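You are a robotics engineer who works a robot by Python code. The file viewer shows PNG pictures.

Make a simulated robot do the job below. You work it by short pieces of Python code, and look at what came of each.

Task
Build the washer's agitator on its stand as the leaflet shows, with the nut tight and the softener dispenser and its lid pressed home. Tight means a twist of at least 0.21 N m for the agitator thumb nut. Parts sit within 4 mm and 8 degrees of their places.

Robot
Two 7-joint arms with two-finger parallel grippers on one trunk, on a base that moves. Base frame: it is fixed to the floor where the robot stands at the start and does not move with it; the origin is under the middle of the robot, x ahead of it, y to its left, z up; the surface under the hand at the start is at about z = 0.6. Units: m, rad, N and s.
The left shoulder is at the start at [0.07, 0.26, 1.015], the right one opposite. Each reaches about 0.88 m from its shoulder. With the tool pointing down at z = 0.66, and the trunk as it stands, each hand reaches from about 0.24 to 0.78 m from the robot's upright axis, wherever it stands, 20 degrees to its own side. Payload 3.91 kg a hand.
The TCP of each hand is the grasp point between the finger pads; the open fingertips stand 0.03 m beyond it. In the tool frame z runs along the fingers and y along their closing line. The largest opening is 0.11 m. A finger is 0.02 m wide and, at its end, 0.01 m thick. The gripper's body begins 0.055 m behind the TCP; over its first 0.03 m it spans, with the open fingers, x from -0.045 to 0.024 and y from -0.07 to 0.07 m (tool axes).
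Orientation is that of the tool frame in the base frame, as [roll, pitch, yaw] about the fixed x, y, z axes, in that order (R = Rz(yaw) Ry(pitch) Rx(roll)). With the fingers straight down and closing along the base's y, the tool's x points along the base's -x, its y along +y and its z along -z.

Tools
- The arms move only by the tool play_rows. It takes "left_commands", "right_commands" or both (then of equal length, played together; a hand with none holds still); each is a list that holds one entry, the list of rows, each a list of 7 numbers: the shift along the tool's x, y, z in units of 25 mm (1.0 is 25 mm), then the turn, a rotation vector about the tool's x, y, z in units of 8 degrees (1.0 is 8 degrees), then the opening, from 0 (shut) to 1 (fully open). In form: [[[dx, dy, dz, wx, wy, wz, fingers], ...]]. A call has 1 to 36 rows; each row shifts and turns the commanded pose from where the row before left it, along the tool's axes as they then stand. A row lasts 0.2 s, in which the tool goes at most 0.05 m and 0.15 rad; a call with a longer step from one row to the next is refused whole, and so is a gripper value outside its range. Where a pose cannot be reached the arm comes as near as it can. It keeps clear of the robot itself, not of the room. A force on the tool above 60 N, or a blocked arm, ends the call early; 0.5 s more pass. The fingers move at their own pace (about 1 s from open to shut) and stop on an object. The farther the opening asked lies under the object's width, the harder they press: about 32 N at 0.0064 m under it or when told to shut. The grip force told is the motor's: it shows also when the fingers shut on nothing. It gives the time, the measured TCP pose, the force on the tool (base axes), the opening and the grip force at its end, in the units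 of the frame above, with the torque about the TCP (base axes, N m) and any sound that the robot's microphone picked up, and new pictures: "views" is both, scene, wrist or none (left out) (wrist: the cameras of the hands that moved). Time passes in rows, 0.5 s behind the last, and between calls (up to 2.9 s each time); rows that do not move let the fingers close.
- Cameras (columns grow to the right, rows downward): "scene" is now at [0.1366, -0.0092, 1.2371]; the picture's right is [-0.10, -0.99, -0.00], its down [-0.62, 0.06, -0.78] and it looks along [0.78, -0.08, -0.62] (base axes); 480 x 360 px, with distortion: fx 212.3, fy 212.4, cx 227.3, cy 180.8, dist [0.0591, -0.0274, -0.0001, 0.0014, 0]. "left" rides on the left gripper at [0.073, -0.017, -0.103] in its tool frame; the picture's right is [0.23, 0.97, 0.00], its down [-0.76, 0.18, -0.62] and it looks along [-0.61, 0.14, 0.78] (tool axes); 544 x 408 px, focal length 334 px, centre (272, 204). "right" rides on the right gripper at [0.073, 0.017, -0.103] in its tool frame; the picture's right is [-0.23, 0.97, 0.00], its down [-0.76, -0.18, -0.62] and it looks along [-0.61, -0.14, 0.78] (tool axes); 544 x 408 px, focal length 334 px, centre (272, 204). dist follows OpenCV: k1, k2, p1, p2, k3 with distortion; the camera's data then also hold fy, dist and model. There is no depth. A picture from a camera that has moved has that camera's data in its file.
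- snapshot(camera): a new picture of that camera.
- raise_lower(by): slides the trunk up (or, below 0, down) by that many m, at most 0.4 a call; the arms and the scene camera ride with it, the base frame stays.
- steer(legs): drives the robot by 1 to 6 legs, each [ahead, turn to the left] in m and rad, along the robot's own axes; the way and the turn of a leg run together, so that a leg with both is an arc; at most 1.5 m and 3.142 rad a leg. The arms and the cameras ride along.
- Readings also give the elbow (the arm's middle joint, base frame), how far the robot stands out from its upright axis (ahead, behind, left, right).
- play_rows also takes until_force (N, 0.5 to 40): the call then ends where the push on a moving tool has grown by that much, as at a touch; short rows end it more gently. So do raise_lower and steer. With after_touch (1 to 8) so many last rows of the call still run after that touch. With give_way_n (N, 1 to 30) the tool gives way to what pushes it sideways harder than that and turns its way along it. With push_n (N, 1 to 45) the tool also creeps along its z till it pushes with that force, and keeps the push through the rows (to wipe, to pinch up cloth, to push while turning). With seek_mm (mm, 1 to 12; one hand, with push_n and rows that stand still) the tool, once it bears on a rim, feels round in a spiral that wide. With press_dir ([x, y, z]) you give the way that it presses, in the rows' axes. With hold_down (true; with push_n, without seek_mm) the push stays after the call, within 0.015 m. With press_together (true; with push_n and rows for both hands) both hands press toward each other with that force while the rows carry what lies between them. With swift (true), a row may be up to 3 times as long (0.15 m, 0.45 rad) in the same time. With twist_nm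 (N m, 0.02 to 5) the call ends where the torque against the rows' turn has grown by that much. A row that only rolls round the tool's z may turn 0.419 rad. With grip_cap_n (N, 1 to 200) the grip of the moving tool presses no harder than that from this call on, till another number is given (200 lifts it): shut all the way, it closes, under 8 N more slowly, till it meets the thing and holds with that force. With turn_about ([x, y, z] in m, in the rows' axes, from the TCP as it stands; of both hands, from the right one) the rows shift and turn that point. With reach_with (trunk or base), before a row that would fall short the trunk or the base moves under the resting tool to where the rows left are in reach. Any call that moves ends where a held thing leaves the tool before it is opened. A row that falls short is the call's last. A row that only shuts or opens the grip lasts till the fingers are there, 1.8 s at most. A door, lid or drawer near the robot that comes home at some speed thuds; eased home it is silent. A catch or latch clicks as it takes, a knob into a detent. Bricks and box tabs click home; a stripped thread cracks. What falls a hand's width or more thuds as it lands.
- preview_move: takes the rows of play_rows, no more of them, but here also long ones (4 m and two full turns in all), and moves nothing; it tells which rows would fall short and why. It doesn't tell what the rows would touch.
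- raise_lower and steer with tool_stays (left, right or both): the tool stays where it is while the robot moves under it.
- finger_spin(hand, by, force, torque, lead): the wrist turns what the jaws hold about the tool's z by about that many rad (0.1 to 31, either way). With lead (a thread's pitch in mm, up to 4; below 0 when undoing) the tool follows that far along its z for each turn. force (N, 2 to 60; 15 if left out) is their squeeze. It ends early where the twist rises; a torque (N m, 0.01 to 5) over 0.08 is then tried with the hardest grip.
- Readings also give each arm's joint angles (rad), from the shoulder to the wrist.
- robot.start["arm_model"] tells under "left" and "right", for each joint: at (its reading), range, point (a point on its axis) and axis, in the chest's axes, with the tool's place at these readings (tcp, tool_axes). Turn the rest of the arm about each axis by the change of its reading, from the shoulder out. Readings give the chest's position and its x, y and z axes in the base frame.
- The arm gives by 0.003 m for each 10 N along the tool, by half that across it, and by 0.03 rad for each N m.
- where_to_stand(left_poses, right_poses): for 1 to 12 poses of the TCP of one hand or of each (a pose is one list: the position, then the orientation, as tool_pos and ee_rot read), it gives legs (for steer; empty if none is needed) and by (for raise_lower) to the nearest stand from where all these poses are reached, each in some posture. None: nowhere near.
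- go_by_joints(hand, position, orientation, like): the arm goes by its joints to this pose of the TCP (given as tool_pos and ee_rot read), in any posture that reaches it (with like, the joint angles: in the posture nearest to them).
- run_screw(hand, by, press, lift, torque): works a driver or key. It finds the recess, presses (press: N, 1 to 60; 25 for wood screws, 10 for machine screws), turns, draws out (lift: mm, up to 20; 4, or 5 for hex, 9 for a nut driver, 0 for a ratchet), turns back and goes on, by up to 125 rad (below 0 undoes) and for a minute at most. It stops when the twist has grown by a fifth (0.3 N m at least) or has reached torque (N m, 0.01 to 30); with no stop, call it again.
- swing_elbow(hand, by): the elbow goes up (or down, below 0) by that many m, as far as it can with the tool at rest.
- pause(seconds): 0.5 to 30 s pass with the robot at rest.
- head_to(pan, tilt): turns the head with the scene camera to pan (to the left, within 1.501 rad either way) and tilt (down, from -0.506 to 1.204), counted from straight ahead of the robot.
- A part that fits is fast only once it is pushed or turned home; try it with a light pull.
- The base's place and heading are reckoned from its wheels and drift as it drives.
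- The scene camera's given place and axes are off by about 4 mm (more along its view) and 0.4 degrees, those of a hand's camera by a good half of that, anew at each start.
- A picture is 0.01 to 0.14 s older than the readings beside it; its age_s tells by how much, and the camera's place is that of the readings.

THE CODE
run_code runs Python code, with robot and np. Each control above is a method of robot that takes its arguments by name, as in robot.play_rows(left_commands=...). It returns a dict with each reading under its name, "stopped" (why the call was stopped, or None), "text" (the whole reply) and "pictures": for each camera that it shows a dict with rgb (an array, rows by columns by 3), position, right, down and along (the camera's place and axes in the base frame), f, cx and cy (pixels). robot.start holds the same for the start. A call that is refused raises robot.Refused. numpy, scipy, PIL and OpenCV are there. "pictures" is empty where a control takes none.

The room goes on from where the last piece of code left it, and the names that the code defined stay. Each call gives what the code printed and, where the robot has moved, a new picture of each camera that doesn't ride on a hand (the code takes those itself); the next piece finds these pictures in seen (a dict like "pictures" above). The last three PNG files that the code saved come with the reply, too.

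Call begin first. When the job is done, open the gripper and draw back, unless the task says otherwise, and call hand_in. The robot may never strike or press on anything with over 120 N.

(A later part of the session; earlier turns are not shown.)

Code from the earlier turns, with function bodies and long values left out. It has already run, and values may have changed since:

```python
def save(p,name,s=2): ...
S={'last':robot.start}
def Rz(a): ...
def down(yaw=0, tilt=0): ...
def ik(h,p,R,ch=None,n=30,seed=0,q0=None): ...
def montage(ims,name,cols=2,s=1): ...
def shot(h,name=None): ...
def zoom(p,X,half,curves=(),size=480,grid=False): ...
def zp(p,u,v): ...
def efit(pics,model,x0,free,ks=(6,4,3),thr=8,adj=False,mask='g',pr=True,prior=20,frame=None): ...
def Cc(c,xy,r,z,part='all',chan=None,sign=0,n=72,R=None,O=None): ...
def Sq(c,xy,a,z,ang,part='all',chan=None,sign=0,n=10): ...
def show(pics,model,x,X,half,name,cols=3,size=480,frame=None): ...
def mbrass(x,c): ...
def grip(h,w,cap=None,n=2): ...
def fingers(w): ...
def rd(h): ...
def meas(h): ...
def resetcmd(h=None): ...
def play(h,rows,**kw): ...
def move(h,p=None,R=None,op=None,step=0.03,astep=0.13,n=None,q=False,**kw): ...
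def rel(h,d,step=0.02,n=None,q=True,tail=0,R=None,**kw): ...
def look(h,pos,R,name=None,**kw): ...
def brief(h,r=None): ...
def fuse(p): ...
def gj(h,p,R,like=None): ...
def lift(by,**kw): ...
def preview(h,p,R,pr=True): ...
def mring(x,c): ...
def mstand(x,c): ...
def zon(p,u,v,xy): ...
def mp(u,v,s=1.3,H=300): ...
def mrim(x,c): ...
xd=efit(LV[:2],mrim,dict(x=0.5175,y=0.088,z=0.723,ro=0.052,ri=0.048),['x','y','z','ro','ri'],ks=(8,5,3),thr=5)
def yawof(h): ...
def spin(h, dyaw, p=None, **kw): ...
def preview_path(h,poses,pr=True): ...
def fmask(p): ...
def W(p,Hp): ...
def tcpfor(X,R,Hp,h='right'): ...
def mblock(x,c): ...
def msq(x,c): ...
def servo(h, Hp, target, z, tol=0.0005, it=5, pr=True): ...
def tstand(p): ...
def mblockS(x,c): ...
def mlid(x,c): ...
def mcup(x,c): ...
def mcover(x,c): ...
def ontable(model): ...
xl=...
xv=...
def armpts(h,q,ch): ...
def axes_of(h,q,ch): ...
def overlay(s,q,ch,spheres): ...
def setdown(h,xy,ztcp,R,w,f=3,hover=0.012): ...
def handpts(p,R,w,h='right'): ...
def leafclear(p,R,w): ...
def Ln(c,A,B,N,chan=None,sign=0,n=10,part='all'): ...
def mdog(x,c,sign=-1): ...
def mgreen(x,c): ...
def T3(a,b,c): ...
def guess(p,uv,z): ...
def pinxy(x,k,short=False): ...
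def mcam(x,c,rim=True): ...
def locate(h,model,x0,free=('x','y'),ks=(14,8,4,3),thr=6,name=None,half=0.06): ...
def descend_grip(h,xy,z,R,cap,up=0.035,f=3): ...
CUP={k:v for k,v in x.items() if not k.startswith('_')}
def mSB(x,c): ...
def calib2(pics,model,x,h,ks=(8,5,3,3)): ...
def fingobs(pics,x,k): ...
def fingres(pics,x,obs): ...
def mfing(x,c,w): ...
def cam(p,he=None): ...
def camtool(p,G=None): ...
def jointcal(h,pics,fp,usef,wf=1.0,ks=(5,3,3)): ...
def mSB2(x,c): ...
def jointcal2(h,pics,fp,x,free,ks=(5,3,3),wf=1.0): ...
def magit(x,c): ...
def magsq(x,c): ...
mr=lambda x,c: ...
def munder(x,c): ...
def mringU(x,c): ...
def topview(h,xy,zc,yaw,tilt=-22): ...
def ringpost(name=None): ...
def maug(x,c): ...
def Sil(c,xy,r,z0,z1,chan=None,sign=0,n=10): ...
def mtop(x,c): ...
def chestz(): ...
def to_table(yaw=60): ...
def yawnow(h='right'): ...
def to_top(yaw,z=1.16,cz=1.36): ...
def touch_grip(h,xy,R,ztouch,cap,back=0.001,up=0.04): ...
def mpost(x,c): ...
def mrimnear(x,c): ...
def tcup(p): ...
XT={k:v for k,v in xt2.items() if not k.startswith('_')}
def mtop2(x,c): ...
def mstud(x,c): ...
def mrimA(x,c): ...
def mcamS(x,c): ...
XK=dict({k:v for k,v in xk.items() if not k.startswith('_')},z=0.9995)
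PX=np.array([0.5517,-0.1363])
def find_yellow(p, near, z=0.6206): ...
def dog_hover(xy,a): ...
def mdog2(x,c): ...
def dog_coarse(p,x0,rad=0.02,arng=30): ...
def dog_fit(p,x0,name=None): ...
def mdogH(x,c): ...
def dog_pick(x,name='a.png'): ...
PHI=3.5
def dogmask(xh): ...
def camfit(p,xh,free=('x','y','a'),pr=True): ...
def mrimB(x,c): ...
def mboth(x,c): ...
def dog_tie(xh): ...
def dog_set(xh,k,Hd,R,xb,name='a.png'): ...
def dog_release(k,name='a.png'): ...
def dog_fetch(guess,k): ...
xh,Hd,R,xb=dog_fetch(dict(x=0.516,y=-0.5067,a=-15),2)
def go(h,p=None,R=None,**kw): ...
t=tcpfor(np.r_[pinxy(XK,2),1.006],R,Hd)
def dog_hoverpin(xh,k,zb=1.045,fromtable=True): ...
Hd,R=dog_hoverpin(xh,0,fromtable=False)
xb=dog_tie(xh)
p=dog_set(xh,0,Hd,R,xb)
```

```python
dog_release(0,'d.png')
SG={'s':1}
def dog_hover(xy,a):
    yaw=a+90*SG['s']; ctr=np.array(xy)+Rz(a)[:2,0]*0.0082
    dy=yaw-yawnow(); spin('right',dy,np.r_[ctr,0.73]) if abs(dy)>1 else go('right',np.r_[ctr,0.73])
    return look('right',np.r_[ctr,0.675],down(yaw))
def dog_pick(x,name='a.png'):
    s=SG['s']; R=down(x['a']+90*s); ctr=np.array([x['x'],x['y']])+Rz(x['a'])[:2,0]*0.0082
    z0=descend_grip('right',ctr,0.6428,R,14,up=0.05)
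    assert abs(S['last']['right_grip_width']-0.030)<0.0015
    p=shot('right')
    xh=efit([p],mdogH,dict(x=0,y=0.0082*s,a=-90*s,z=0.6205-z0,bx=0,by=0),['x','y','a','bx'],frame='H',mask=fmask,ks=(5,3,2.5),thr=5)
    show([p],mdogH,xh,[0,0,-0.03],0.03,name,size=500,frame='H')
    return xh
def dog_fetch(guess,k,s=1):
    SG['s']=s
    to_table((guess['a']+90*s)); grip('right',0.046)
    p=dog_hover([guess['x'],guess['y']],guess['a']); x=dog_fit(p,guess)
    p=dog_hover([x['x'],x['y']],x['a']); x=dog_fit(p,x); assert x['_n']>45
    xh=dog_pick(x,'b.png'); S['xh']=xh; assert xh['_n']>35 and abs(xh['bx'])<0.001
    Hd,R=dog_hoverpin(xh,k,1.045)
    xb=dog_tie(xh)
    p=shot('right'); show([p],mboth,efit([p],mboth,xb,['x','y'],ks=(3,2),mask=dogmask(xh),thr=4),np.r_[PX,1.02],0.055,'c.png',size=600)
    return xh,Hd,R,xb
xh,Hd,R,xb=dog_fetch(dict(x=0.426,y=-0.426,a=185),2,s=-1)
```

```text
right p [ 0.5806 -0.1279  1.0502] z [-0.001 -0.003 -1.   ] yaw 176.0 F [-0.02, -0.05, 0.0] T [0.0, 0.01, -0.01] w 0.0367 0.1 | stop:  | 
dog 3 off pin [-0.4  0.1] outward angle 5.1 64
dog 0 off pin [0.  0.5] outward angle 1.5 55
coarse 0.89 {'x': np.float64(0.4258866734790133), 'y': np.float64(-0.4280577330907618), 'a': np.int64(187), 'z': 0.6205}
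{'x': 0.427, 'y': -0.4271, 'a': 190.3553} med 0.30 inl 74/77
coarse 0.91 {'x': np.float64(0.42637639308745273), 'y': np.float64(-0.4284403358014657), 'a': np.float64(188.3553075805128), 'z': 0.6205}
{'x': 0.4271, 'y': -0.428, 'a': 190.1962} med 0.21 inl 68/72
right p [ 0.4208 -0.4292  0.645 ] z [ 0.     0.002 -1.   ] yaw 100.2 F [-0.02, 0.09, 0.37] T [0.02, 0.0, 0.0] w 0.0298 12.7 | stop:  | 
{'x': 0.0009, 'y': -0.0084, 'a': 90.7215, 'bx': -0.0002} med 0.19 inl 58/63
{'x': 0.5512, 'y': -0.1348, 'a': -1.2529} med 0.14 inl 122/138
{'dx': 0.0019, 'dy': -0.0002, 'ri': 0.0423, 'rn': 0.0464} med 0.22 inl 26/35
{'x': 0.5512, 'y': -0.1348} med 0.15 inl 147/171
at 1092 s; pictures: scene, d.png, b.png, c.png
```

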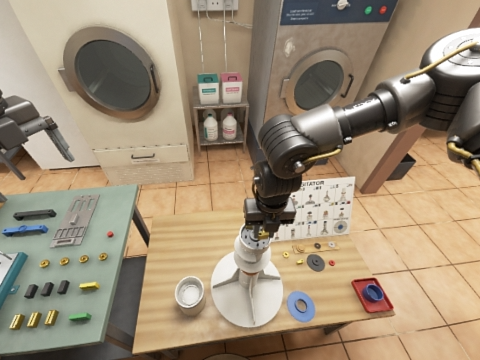

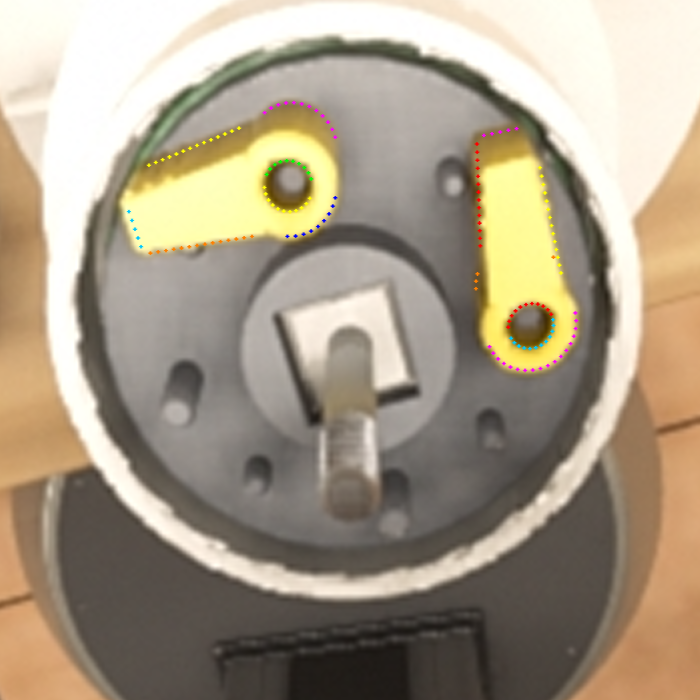

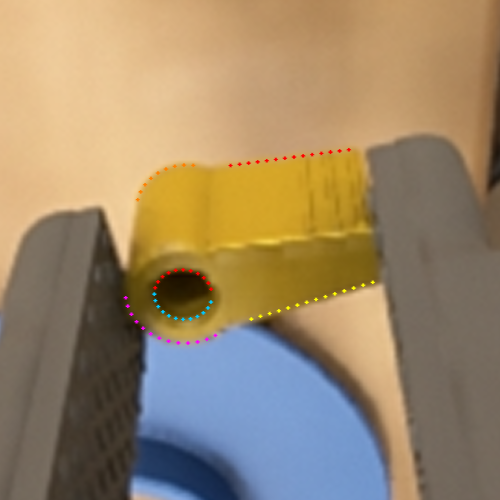

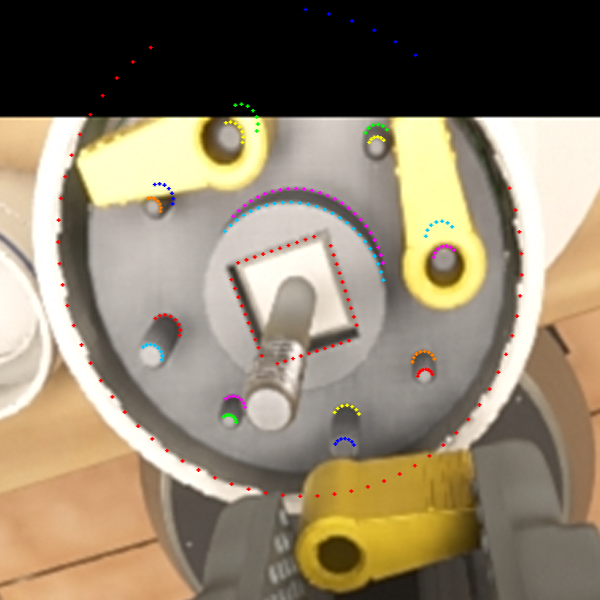

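```python
import inspect
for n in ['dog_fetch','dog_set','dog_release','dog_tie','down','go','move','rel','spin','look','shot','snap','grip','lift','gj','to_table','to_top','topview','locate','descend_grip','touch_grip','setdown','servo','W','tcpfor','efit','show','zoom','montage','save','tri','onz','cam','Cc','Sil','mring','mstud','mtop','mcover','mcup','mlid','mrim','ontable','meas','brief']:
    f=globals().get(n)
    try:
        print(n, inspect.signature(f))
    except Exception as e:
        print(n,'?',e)
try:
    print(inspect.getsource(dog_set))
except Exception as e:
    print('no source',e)
print(xh,Hd,xb)
print(meas('right') if 'meas' in globals() else None)
```

```text
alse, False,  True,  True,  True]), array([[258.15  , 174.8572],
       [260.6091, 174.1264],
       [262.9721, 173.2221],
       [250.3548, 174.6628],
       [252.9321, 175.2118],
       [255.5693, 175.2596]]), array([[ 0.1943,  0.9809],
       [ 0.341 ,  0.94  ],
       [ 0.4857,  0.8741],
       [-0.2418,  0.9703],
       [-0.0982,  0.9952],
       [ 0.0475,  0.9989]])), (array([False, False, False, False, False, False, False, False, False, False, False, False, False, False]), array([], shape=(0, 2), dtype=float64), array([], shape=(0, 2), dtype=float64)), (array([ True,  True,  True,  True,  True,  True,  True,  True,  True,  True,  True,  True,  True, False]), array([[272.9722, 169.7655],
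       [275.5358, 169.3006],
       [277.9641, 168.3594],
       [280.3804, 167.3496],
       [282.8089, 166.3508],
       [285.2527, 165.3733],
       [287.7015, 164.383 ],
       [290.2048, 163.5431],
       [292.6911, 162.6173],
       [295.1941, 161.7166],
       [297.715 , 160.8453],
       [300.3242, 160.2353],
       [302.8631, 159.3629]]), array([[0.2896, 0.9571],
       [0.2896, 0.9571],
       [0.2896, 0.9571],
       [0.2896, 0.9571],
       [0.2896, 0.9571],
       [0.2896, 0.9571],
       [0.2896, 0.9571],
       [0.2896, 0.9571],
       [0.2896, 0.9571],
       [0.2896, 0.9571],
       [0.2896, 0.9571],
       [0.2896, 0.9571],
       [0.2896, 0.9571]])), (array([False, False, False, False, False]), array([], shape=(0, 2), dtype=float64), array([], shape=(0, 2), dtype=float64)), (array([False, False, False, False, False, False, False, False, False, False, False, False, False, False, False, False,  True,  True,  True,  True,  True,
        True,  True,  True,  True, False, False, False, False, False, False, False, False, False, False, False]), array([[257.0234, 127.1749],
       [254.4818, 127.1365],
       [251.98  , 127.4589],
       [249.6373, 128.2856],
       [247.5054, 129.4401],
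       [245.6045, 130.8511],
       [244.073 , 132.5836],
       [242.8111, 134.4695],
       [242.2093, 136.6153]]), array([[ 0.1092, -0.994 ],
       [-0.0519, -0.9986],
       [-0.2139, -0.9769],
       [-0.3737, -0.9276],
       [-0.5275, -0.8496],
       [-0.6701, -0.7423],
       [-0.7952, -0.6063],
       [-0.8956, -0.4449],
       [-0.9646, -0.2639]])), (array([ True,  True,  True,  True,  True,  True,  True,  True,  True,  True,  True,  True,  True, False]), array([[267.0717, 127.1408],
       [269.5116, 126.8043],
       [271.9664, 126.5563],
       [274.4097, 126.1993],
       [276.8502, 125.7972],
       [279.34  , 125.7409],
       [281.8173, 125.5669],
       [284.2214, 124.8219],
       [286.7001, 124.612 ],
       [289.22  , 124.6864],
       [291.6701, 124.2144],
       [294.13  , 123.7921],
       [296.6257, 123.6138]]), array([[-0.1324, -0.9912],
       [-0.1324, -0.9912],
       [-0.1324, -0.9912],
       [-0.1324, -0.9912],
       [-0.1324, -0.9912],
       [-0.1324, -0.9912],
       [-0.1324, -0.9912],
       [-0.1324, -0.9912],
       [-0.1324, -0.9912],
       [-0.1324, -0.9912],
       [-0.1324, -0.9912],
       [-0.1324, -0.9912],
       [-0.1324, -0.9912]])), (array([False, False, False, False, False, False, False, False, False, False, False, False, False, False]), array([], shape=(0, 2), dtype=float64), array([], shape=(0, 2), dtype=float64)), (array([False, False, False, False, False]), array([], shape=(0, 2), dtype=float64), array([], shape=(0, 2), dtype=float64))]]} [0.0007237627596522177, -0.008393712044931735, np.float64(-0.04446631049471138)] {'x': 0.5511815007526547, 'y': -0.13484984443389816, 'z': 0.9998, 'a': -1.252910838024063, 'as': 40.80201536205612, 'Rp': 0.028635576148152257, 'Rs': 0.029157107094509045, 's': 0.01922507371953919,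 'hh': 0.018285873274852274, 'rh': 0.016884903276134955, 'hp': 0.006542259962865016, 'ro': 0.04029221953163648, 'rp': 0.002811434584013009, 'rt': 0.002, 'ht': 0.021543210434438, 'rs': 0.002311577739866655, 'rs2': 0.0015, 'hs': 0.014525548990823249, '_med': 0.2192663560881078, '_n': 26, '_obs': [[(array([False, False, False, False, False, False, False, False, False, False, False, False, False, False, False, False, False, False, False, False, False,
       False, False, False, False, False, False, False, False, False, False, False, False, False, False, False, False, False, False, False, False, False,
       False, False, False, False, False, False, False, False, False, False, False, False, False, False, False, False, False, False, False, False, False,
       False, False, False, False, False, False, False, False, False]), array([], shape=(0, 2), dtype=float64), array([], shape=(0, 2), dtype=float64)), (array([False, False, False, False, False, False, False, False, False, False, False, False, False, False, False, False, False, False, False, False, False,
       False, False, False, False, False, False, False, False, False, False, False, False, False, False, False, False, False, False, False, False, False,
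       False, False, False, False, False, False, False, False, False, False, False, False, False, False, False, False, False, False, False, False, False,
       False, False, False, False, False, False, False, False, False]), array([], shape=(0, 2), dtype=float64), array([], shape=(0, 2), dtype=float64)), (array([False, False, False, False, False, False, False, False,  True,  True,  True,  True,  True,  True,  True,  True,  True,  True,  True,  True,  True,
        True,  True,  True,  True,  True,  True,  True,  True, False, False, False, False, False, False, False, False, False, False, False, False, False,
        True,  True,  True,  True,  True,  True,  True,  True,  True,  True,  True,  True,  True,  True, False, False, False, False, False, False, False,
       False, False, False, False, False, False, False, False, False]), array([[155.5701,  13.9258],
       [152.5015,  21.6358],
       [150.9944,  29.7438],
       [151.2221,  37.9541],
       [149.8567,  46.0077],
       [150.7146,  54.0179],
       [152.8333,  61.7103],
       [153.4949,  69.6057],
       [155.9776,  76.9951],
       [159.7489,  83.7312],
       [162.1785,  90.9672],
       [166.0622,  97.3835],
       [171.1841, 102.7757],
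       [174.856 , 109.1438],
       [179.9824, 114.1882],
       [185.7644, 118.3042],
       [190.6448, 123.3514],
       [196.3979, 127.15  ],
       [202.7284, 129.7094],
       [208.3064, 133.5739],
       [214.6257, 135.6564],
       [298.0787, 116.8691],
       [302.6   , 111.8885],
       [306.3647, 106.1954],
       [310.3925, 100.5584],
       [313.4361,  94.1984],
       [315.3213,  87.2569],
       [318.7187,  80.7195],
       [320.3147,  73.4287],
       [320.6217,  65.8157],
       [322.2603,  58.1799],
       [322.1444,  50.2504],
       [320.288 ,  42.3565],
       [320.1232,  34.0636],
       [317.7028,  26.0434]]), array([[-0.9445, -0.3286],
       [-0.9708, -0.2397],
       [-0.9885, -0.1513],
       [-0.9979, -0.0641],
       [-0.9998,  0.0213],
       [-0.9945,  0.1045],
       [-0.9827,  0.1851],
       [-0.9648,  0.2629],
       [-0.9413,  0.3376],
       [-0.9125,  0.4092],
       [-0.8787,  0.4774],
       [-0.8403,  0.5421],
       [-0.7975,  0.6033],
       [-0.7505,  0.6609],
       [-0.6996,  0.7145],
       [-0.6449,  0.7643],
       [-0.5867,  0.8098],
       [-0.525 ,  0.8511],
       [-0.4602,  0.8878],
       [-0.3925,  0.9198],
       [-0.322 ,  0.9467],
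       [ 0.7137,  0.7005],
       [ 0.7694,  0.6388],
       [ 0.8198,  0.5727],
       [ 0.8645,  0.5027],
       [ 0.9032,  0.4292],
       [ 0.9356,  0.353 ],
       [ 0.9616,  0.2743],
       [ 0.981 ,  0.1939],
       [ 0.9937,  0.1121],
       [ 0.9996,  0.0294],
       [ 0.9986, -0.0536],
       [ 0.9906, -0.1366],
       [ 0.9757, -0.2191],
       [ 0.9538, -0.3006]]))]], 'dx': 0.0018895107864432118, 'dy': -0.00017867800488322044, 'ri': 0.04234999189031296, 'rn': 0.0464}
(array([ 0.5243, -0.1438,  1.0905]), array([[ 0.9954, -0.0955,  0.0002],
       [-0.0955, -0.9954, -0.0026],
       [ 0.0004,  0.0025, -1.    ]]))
at 1092 s; pictures: none, as the robot has not moved
```

```python
import inspect
def P(d): return {k:(round(float(v),4) if np.isscalar(v) else v) for k,v in d.items() if not k.startswith('_obs')}
print(P(xh)); print(P(XT)); print(P(xv)); print(P(xl)); print(P(xd)); print(P(CUP) if isinstance(CUP,dict) else CUP)
```

```text
{'x': 0.0009, 'y': -0.0084, 'a': 90.7215, 'z': -0.0245, 'bx': -0.0002, 'by': 0.0, '_med': 0.1941, '_n': 58.0}
{'x': 0.552, 'y': -0.1359, 'dx': 0.0012, 'dy': 0.0005, 'ro': 0.0469, 'ri': 0.0423, 'zr': 1.0168, 'rf': 0.0423, 'zf': 0.9934, 'rb': 0.0298, 'rp': 0.025, 'zp': 0.9985, 's': 0.0176, 'zs': 1.015, 'a': -1.15, 'zt': 1.0688}
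{'x': 0.9008, 'y': -0.2062, 'z': 0.6045, 't': 0.0055, 'ro': 0.0397, 'rb': 0.0156, 'ri': 0.0043, 'zb': 0.6138, '_med': 0.3275, '_n': 245.0}
{'x': 0.7811, 'y': -0.1547, 'z': 0.6042, 't': 0.0005, 'ro': 0.0539, 'rb': 0.0238, 'ri': 0.0202, 'zb': 0.617, '_med': 0.1316, '_n': 402.0}
{'x': 0.526, 'y': 0.0865, 'z': 0.7222, 'ro': 0.0521, 'ri': 0.0478, '_med': 0.2277, '_n': 145.0}
{'x': 0.6888, 'y': -0.0686, 'z': 0.6447, 't': 0.0385, 'ro': 0.029, 'ri': 0.026}
at 1092 s; pictures: none, as the robot has not moved
```

```python
p=dog_set(xh,2,Hd,R,xb)
save(p,'b.png')
```

```text
servo [ 0.11 -0.39  0.19]
  servo [-0.14  0.31  0.74]
right p [ 0.5224 -0.1432  1.0523] z [-0.001 -0.002 -1.   ] yaw 174.5 F [0.0, -0.7, -0.5] T [0.0, 0.0, -0.02] w 0.0298 12.5 | stop: stopped in row 19 (right hand): the force on the tool changed by as much as was asked; the commanded pose now lies on the row's line, as far along as the tool got | 
bottom [ 0.5223 -0.1348  1.0077] pin [ 0.5217 -0.1344]
at 1098 s; pictures: scene, a.png, b.png
```

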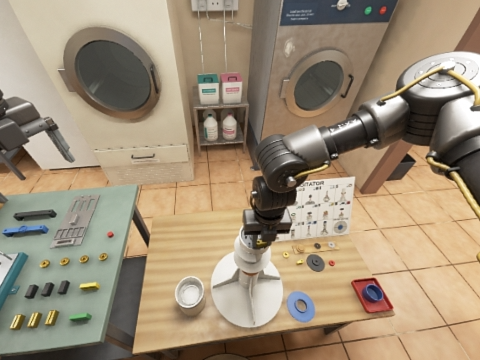

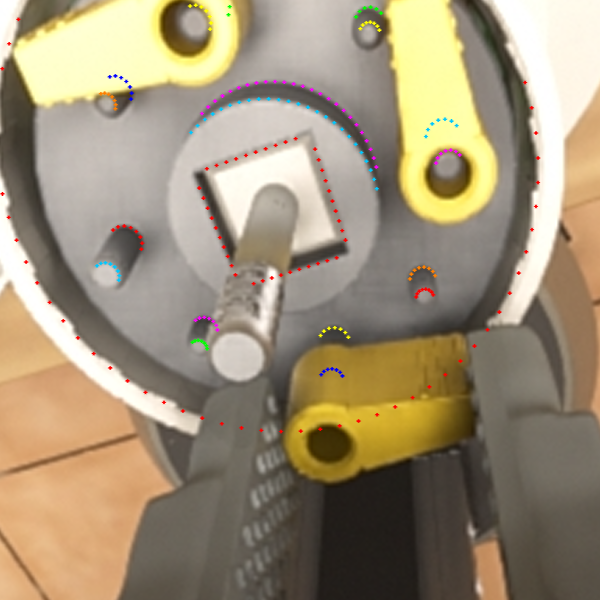

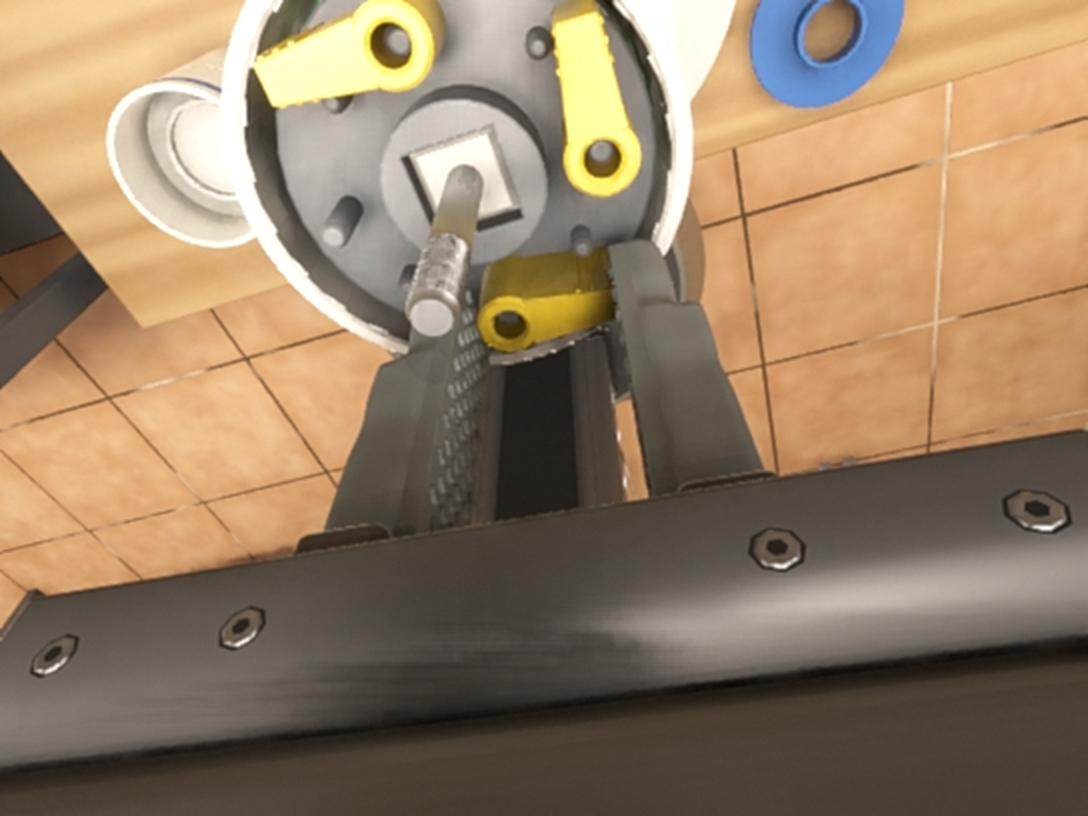

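```python
dog_release(2)
```

```text
right p [ 0.5225 -0.1444  1.0512] z [-0.    -0.003 -1.   ] yaw 174.5 F [0.22, 0.02, 0.13] T [0.01, 0.03, -0.04] w 0.0369 0.2 | stop:  | 
dog 3 off pin [-0.1  0. ] outward angle 5.0 61
dog 0 off pin [0.1 0.8] outward angle 1.4 61
dog 2 off pin [-0.1 -0.2] outward angle 5.0 60
at 1104 s; pictures: scene, a.png
```

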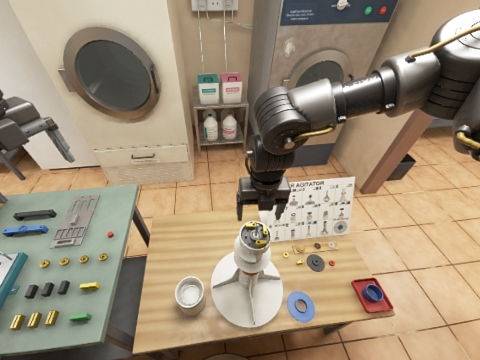

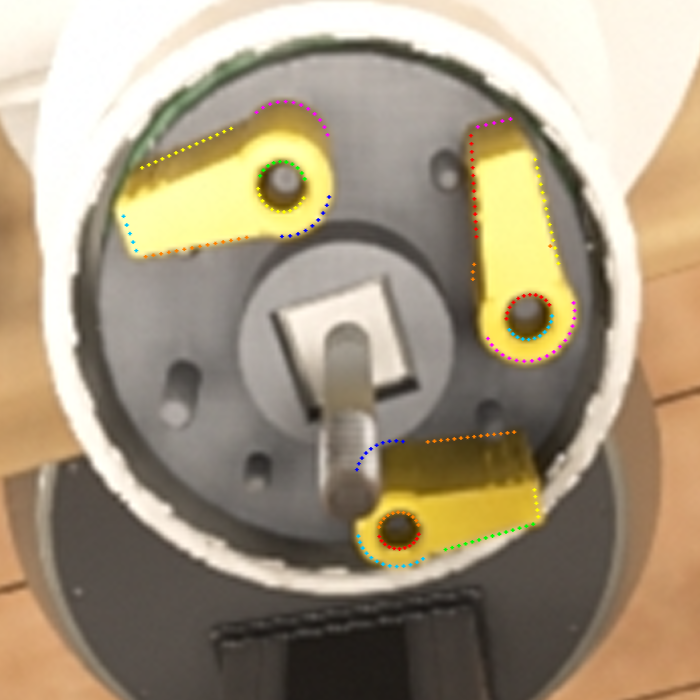

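```python
xh,Hd,R,xb=dog_fetch(dict(x=0.617,y=-0.403,a=100),1,s=1)
print(P(xh),Hd); brief('right')
```

```text
coarse 0.93 {'x': np.float64(0.6143112482153649), 'y': np.float64(-0.4046670601886675), 'a': np.int64(102), 'z': 0.6205}
{'x': 0.6147, 'y': -0.4046, 'a': 100.7932} med 0.18 inl 68/78
coarse 0.92 {'x': np.float64(0.6135765719849123), 'y': np.float64(-0.4049156134991636), 'a': np.float64(98.79319728328724), 'z': 0.6205}
{'x': 0.6143, 'y': -0.4048, 'a': 100.7111} med 0.14 inl 67/77
right p [ 0.6142 -0.3956  0.6421] z [ 0.002 -0.003 -1.   ] yaw -169.3 F [-0.04, 0.15, 0.08] T [0.01, 0.03, 0.01] w 0.0299 11.9 | stop:  | 
{'x': 0.0005, 'y': 0.0081, 'a': -89.4709, 'bx': -0.0002} med 0.14 inl 39/41
{'x': 0.5509, 'y': -0.1357, 'a': -0.9442} med 0.10 inl 37/37
{'dx': 0.0018, 'dy': 0.0013, 'ri': 0.0423, 'rn': 0.0464} med 0.19 inl 47/55
{'x': 0.5509, 'y': -0.1357} med 0.15 inl 85/91
{'x': 0.0005, 'y': 0.0081, 'a': -89.4709, 'z': -0.0216, 'bx': -0.0002, 'by': 0.0, '_med': 0.1434, '_n': 39.0} [0.0002799264257199761, 0.008113303204829335, np.float64(-0.041571454150463025)]
right p [ 0.5442 -0.1049  1.0864] z [ 0.  0. -1.] yaw -95.2 F [0.2, 0.6, -0.5] T [0.01, -0.01, -0.03] w 0.0299 11.2 | stop:  |
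at 1143 s; pictures: scene, b.png, c.png
```

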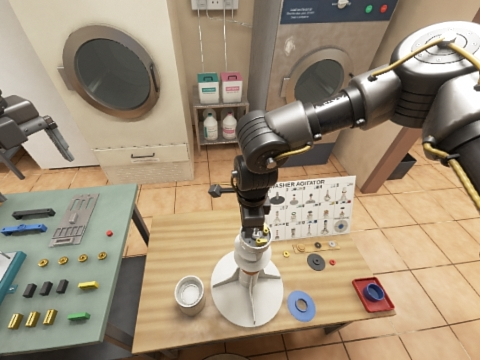

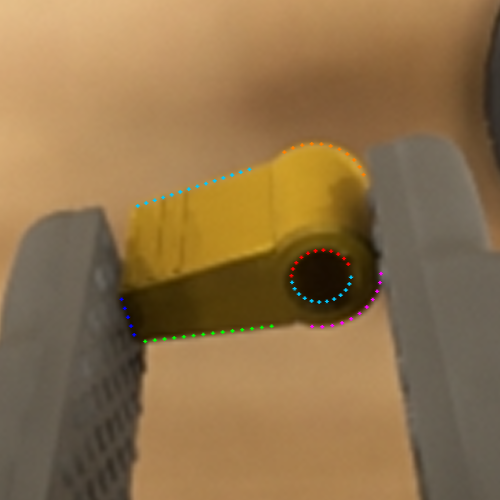

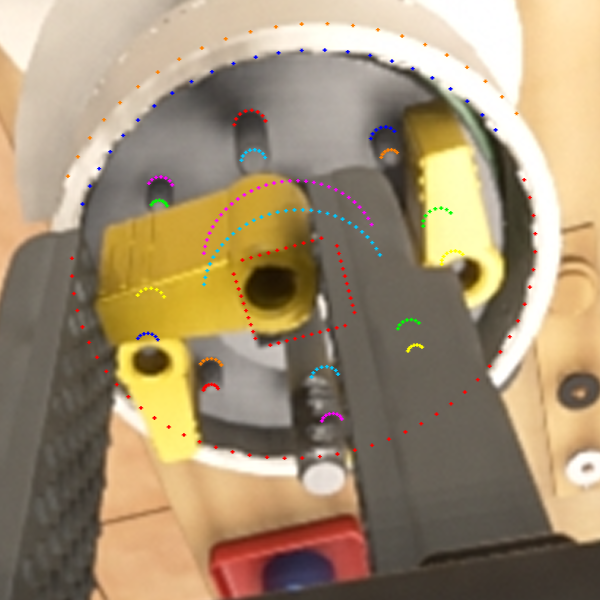

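```python
p=dog_set(xh,1,Hd,R,xb)
save(p,'b.png')
```

```text
servo [ 0.31  2.65 -0.59]
  servo [ 0.68 -0.01 -0.7 ]
  servo [-0.37  0.11  0.7 ]
right p [ 0.5442 -0.1055  1.0492] z [-0. -0. -1.] yaw -95.1 F [-0.2, 0.5, 0.5] T [0.01, 0.0, 0.01] w 0.0299 11.8 | stop: stopped in row 18 (right hand): the force on the tool changed by as much as was asked; the commanded pose now lies on the row's line, as far along as the tool got | 
bottom [ 0.5526 -0.1064  1.0076] pin [ 0.5521 -0.1065]
at 1150 s; pictures: scene, a.png, b.png
```

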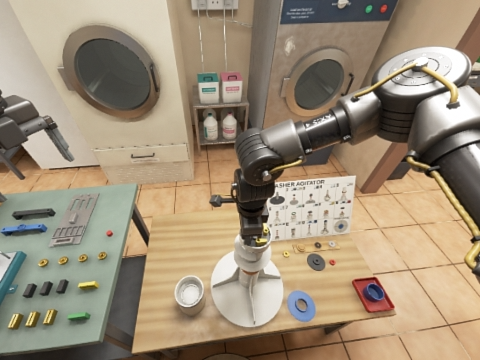

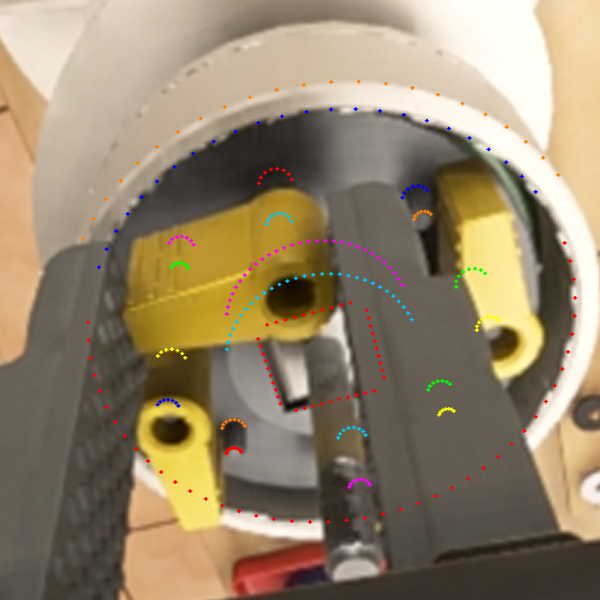

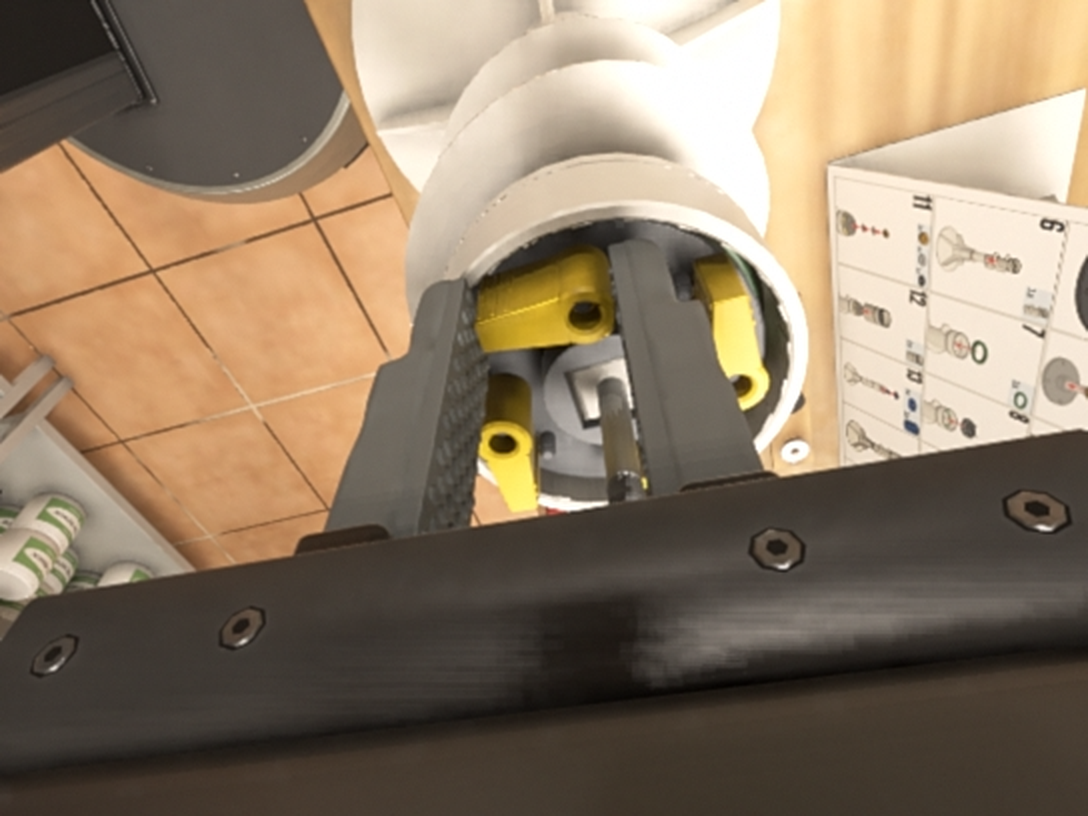

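```python
dog_release(1)
p=shot('right'); save(p,'b.png')
```

```text
right p [ 0.5442 -0.1069  1.0488] z [ 0.001 -0.    -1.   ] yaw -95.2 F [0.34, -0.04, -0.07] T [-0.02, 0.0, 0.01] w 0.0368 0.0 | stop:  | 
dog 3 off pin [-0.2 -0.5] outward angle 5.4 53
dog 0 off pin [ 0.5 -0.4] outward angle 3.8 62
dog 2 off pin [ 0.2 -0.6] outward angle 5.5 63
dog 1 off pin [ 0.4 -0.5] outward angle 3.3 68
at 1155 s; pictures: scene, a.png, b.png
```

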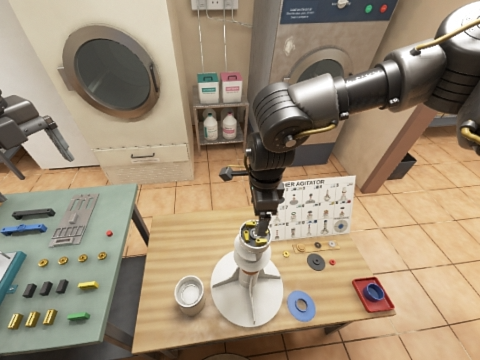

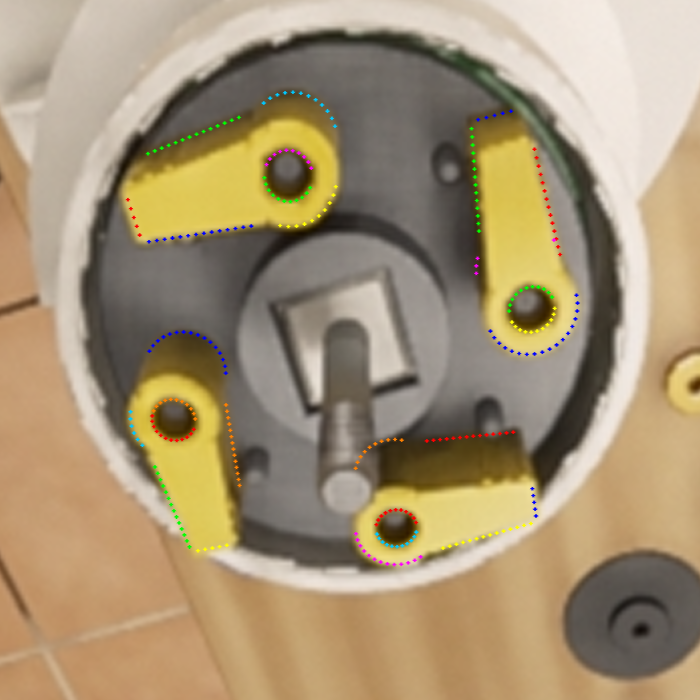

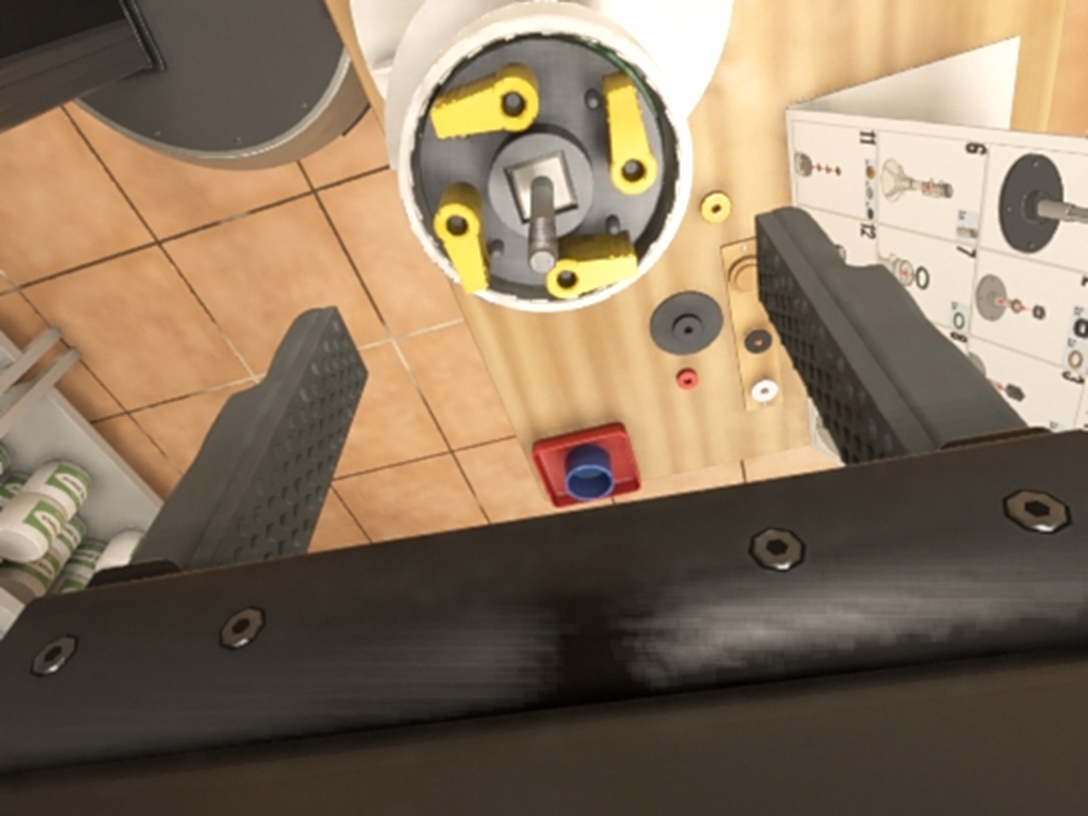

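```python
to_table(80); grip('right',0.05)
R=down(80)
p1=look('right',[0.592,-0.541,0.70],R)
xs0=dict(x=0.592,y=-0.541,z=0.6105,t=0.01,ro=0.01175,ri=0.0045)
xs=efit([p1],mring,xs0,['x','y'],ks=(14,8,4,3),mask=fmask,thr=6)
show([p1],mring,xs,[xs['x'],xs['y'],0.605],0.03,'a.png',size=500); save(p1,'b.png')
```

```text
{'x': 0.5941, 'y': -0.5412} med 0.46 inl 85/114
at 1172 s; pictures: scene, a.png, b.png
```

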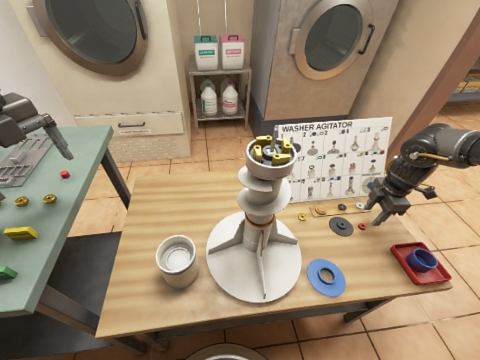

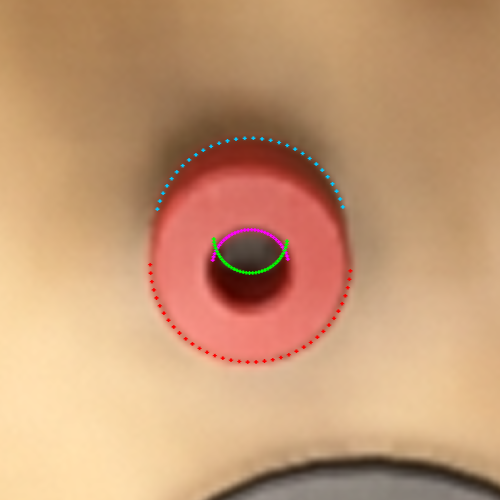

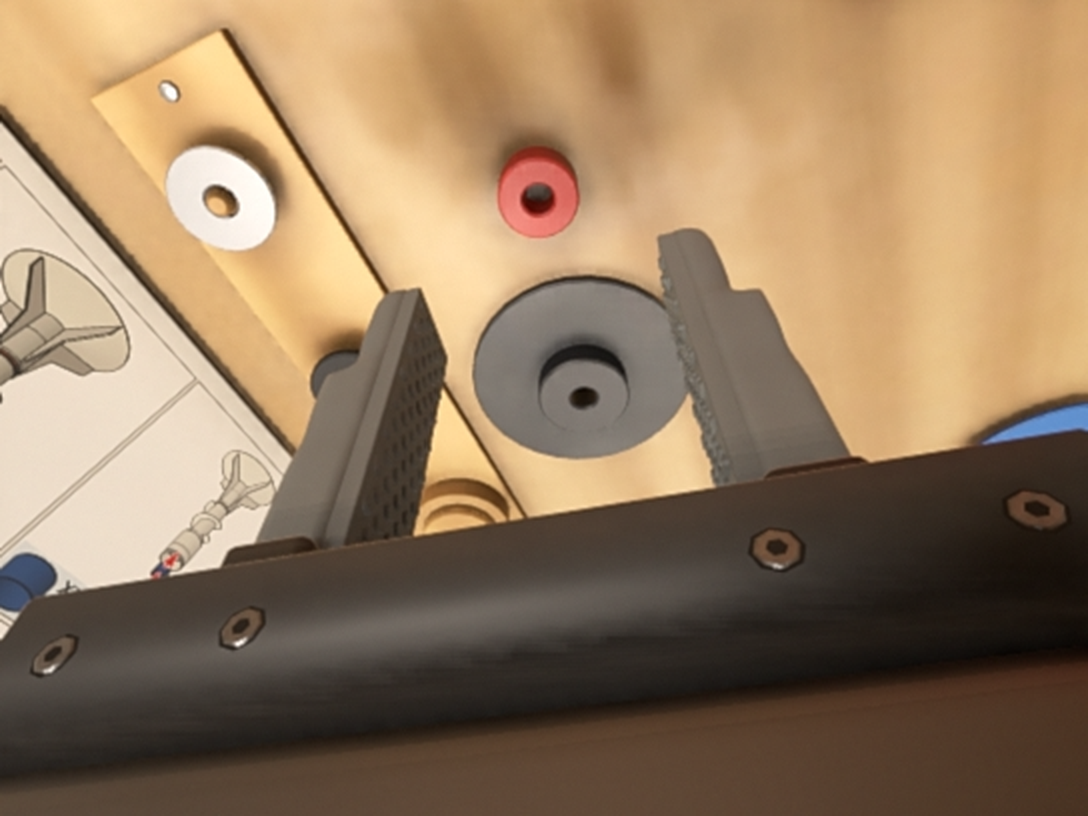

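```python
def mring2(x,c):
    xy=[x['x'],x['y']]; z1=x['z']; z0=x['z']-x['t']
    return [Cc(c,xy,x['ro'],z1,'far'),Cc(c,xy,x['ro'],z0,'near'),Cc(c,xy,x['ri'],z1,'all',n=36),Cc(c,xy,x['ro'],z1,'near')]
grip('right',0.04)
p2=look('right',[xs['x'],xs['y'],0.655],R)
xs=efit([p2],ontable(mring2),xs,['x','y','z','ro','ri'],ks=(8,4,3),mask=fmask,thr=5)
show([p2],ontable(mring2),xs,[xs['x'],xs['y'],0.605],0.025,'a.png',size=600)
```

```text
{'x': 0.5948, 'y': -0.5373, 'z': 0.6007, 'ro': 0.0127, 'ri': 0.0049} med 0.23 inl 102/130
at 1175 s; pictures: scene, a.png
```

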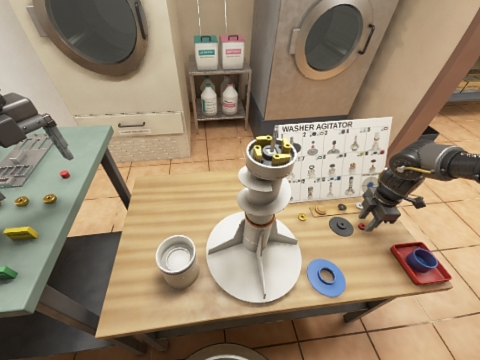

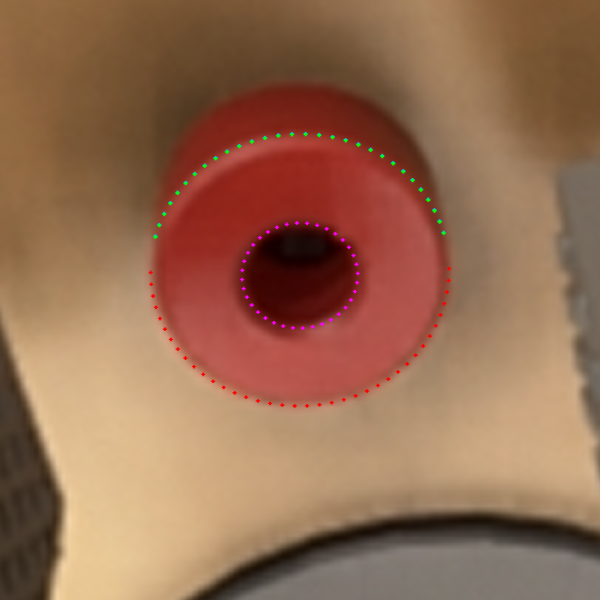

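```python
RED=[0.3,-1,0.0]
def msp(x,c):
    xy=[x['x'],x['y']]; z1=x['z']; z0=x['z']-x['t']
    return [Cc(c,xy,x['ro'],z1,'far',[0,1,0],1),Cc(c,xy,x['ro'],z0,'near',[0,1,0],1),Cc(c,xy,x['ri'],z1,'all',[1,0,0],1,n=36)]
xs=dict(x=0.5941,y=-0.5412,z=0.6105,t=0.01,ro=0.0118,ri=0.0048)
xs=efit([p1,p2],ontable(msp),xs,['x','y','z','ro','ri'],ks=(6,4,3),mask=fmask,thr=5)
show([p1,p2],ontable(msp),xs,[xs['x'],xs['y'],0.605],0.02,'a.png',size=500)
```

```text
{'x': 0.5942, 'y': -0.5404, 'z': 0.6077, 'ro': 0.0125, 'ri': 0.0047} med 0.46 inl 124/189
at 1175 s; pictures: a.png
```

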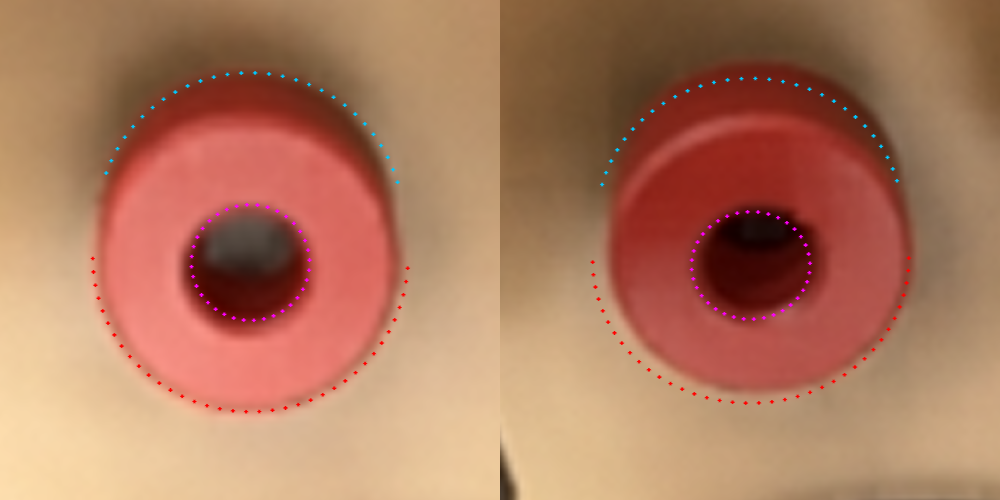

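```python
xs=efit([p2],ontable(msp),dict(xs,z=0.6095,ro=0.012,ri=0.005),['x','y','z','ro','ri'],ks=(6,4,3),mask=fmask,thr=5)
z0=descend_grip('right',[xs['x'],xs['y']],0.6325,R,15)
print(z0)
p=shot('right'); save(p,'b.png')
h0=dict(x=0,y=0,z=0.6095-z0,t=0.009,ro=0.012,ri=0.005)
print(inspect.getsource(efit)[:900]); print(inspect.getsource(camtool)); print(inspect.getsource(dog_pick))
```

```text
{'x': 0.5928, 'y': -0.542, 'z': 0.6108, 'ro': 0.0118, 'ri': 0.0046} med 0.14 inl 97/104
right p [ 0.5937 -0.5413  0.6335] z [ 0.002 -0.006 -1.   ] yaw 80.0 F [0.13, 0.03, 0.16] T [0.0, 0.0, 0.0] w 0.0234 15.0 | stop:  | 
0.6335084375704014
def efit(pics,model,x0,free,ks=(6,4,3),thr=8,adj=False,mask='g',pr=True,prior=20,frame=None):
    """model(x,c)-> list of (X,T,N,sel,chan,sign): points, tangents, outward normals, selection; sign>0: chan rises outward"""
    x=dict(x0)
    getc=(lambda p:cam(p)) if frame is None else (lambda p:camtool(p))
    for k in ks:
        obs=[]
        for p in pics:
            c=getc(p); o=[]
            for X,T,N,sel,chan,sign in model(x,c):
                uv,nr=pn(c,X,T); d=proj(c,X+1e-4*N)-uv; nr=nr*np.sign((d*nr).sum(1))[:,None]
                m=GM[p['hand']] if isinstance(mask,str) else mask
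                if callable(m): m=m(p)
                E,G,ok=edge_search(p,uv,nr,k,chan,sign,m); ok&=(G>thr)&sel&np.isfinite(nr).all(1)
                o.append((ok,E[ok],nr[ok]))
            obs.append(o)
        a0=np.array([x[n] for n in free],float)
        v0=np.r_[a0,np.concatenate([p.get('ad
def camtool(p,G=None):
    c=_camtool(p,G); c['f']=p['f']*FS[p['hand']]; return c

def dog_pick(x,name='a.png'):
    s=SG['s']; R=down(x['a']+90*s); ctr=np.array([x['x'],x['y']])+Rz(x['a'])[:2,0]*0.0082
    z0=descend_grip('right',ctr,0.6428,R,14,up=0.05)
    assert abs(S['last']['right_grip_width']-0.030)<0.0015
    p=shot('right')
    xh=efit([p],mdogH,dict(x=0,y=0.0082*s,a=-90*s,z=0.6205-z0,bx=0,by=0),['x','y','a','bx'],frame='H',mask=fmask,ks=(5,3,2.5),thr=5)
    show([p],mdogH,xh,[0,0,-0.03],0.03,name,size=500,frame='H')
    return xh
at 1181 s; pictures: scene, b.png
```

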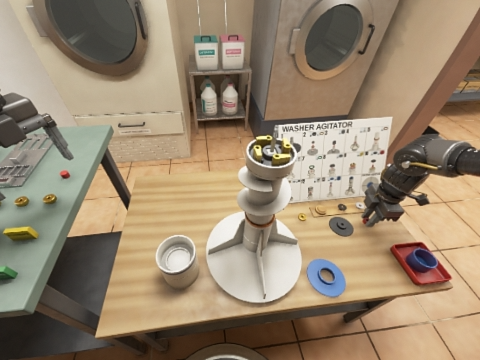

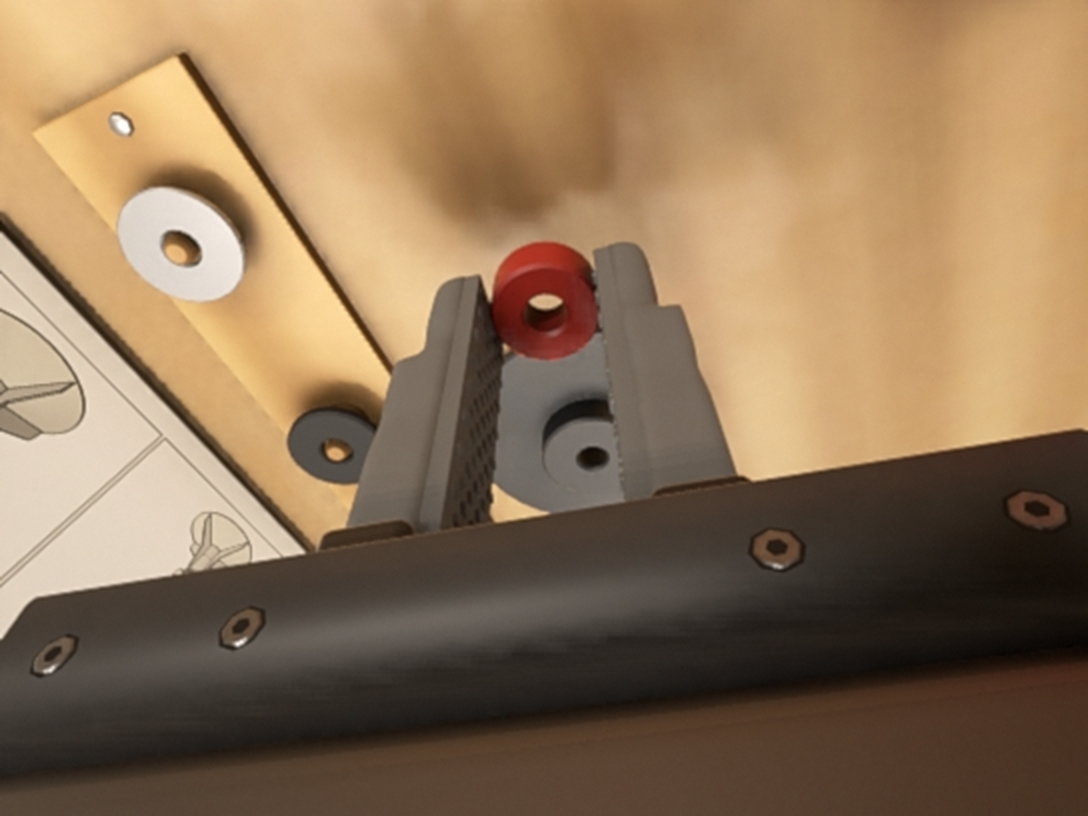

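```python
RG=[1,-1,0]
def msp(x,c):
    xy=[x['x'],x['y']]; z1=x['z']; z0=x['z']-x['t']
    return [Cc(c,xy,x['ro'],z1,'far',RG,-1),Cc(c,xy,x['ro'],z0,'near',RG,-1),Cc(c,xy,x['ri'],z1,'near',RG,1,n=36),Cc(c,xy,x['ri'],z0,'far',RG,1,n=36)]
hs=efit([p],msp,dict(x=0,y=0,z=-0.0235,t=0.01,ro=0.0118,ri=0.0046),['x','y','t','ri'],frame='H',mask=fmask,ks=(8,5,3),thr=5)
show([p],msp,hs,[0,0,-0.028],0.02,'a.png',size=600,frame='H')
to_top(135,z=1.15)
p=shot('right'); save(p,'b.png')
```

```text
{'x': -0.0006, 'y': 0.0, 't': 0.0101, 'ri': 0.005} med 0.24 inl 58/63
at 1193 s; pictures: scene, a.png, b.png
```

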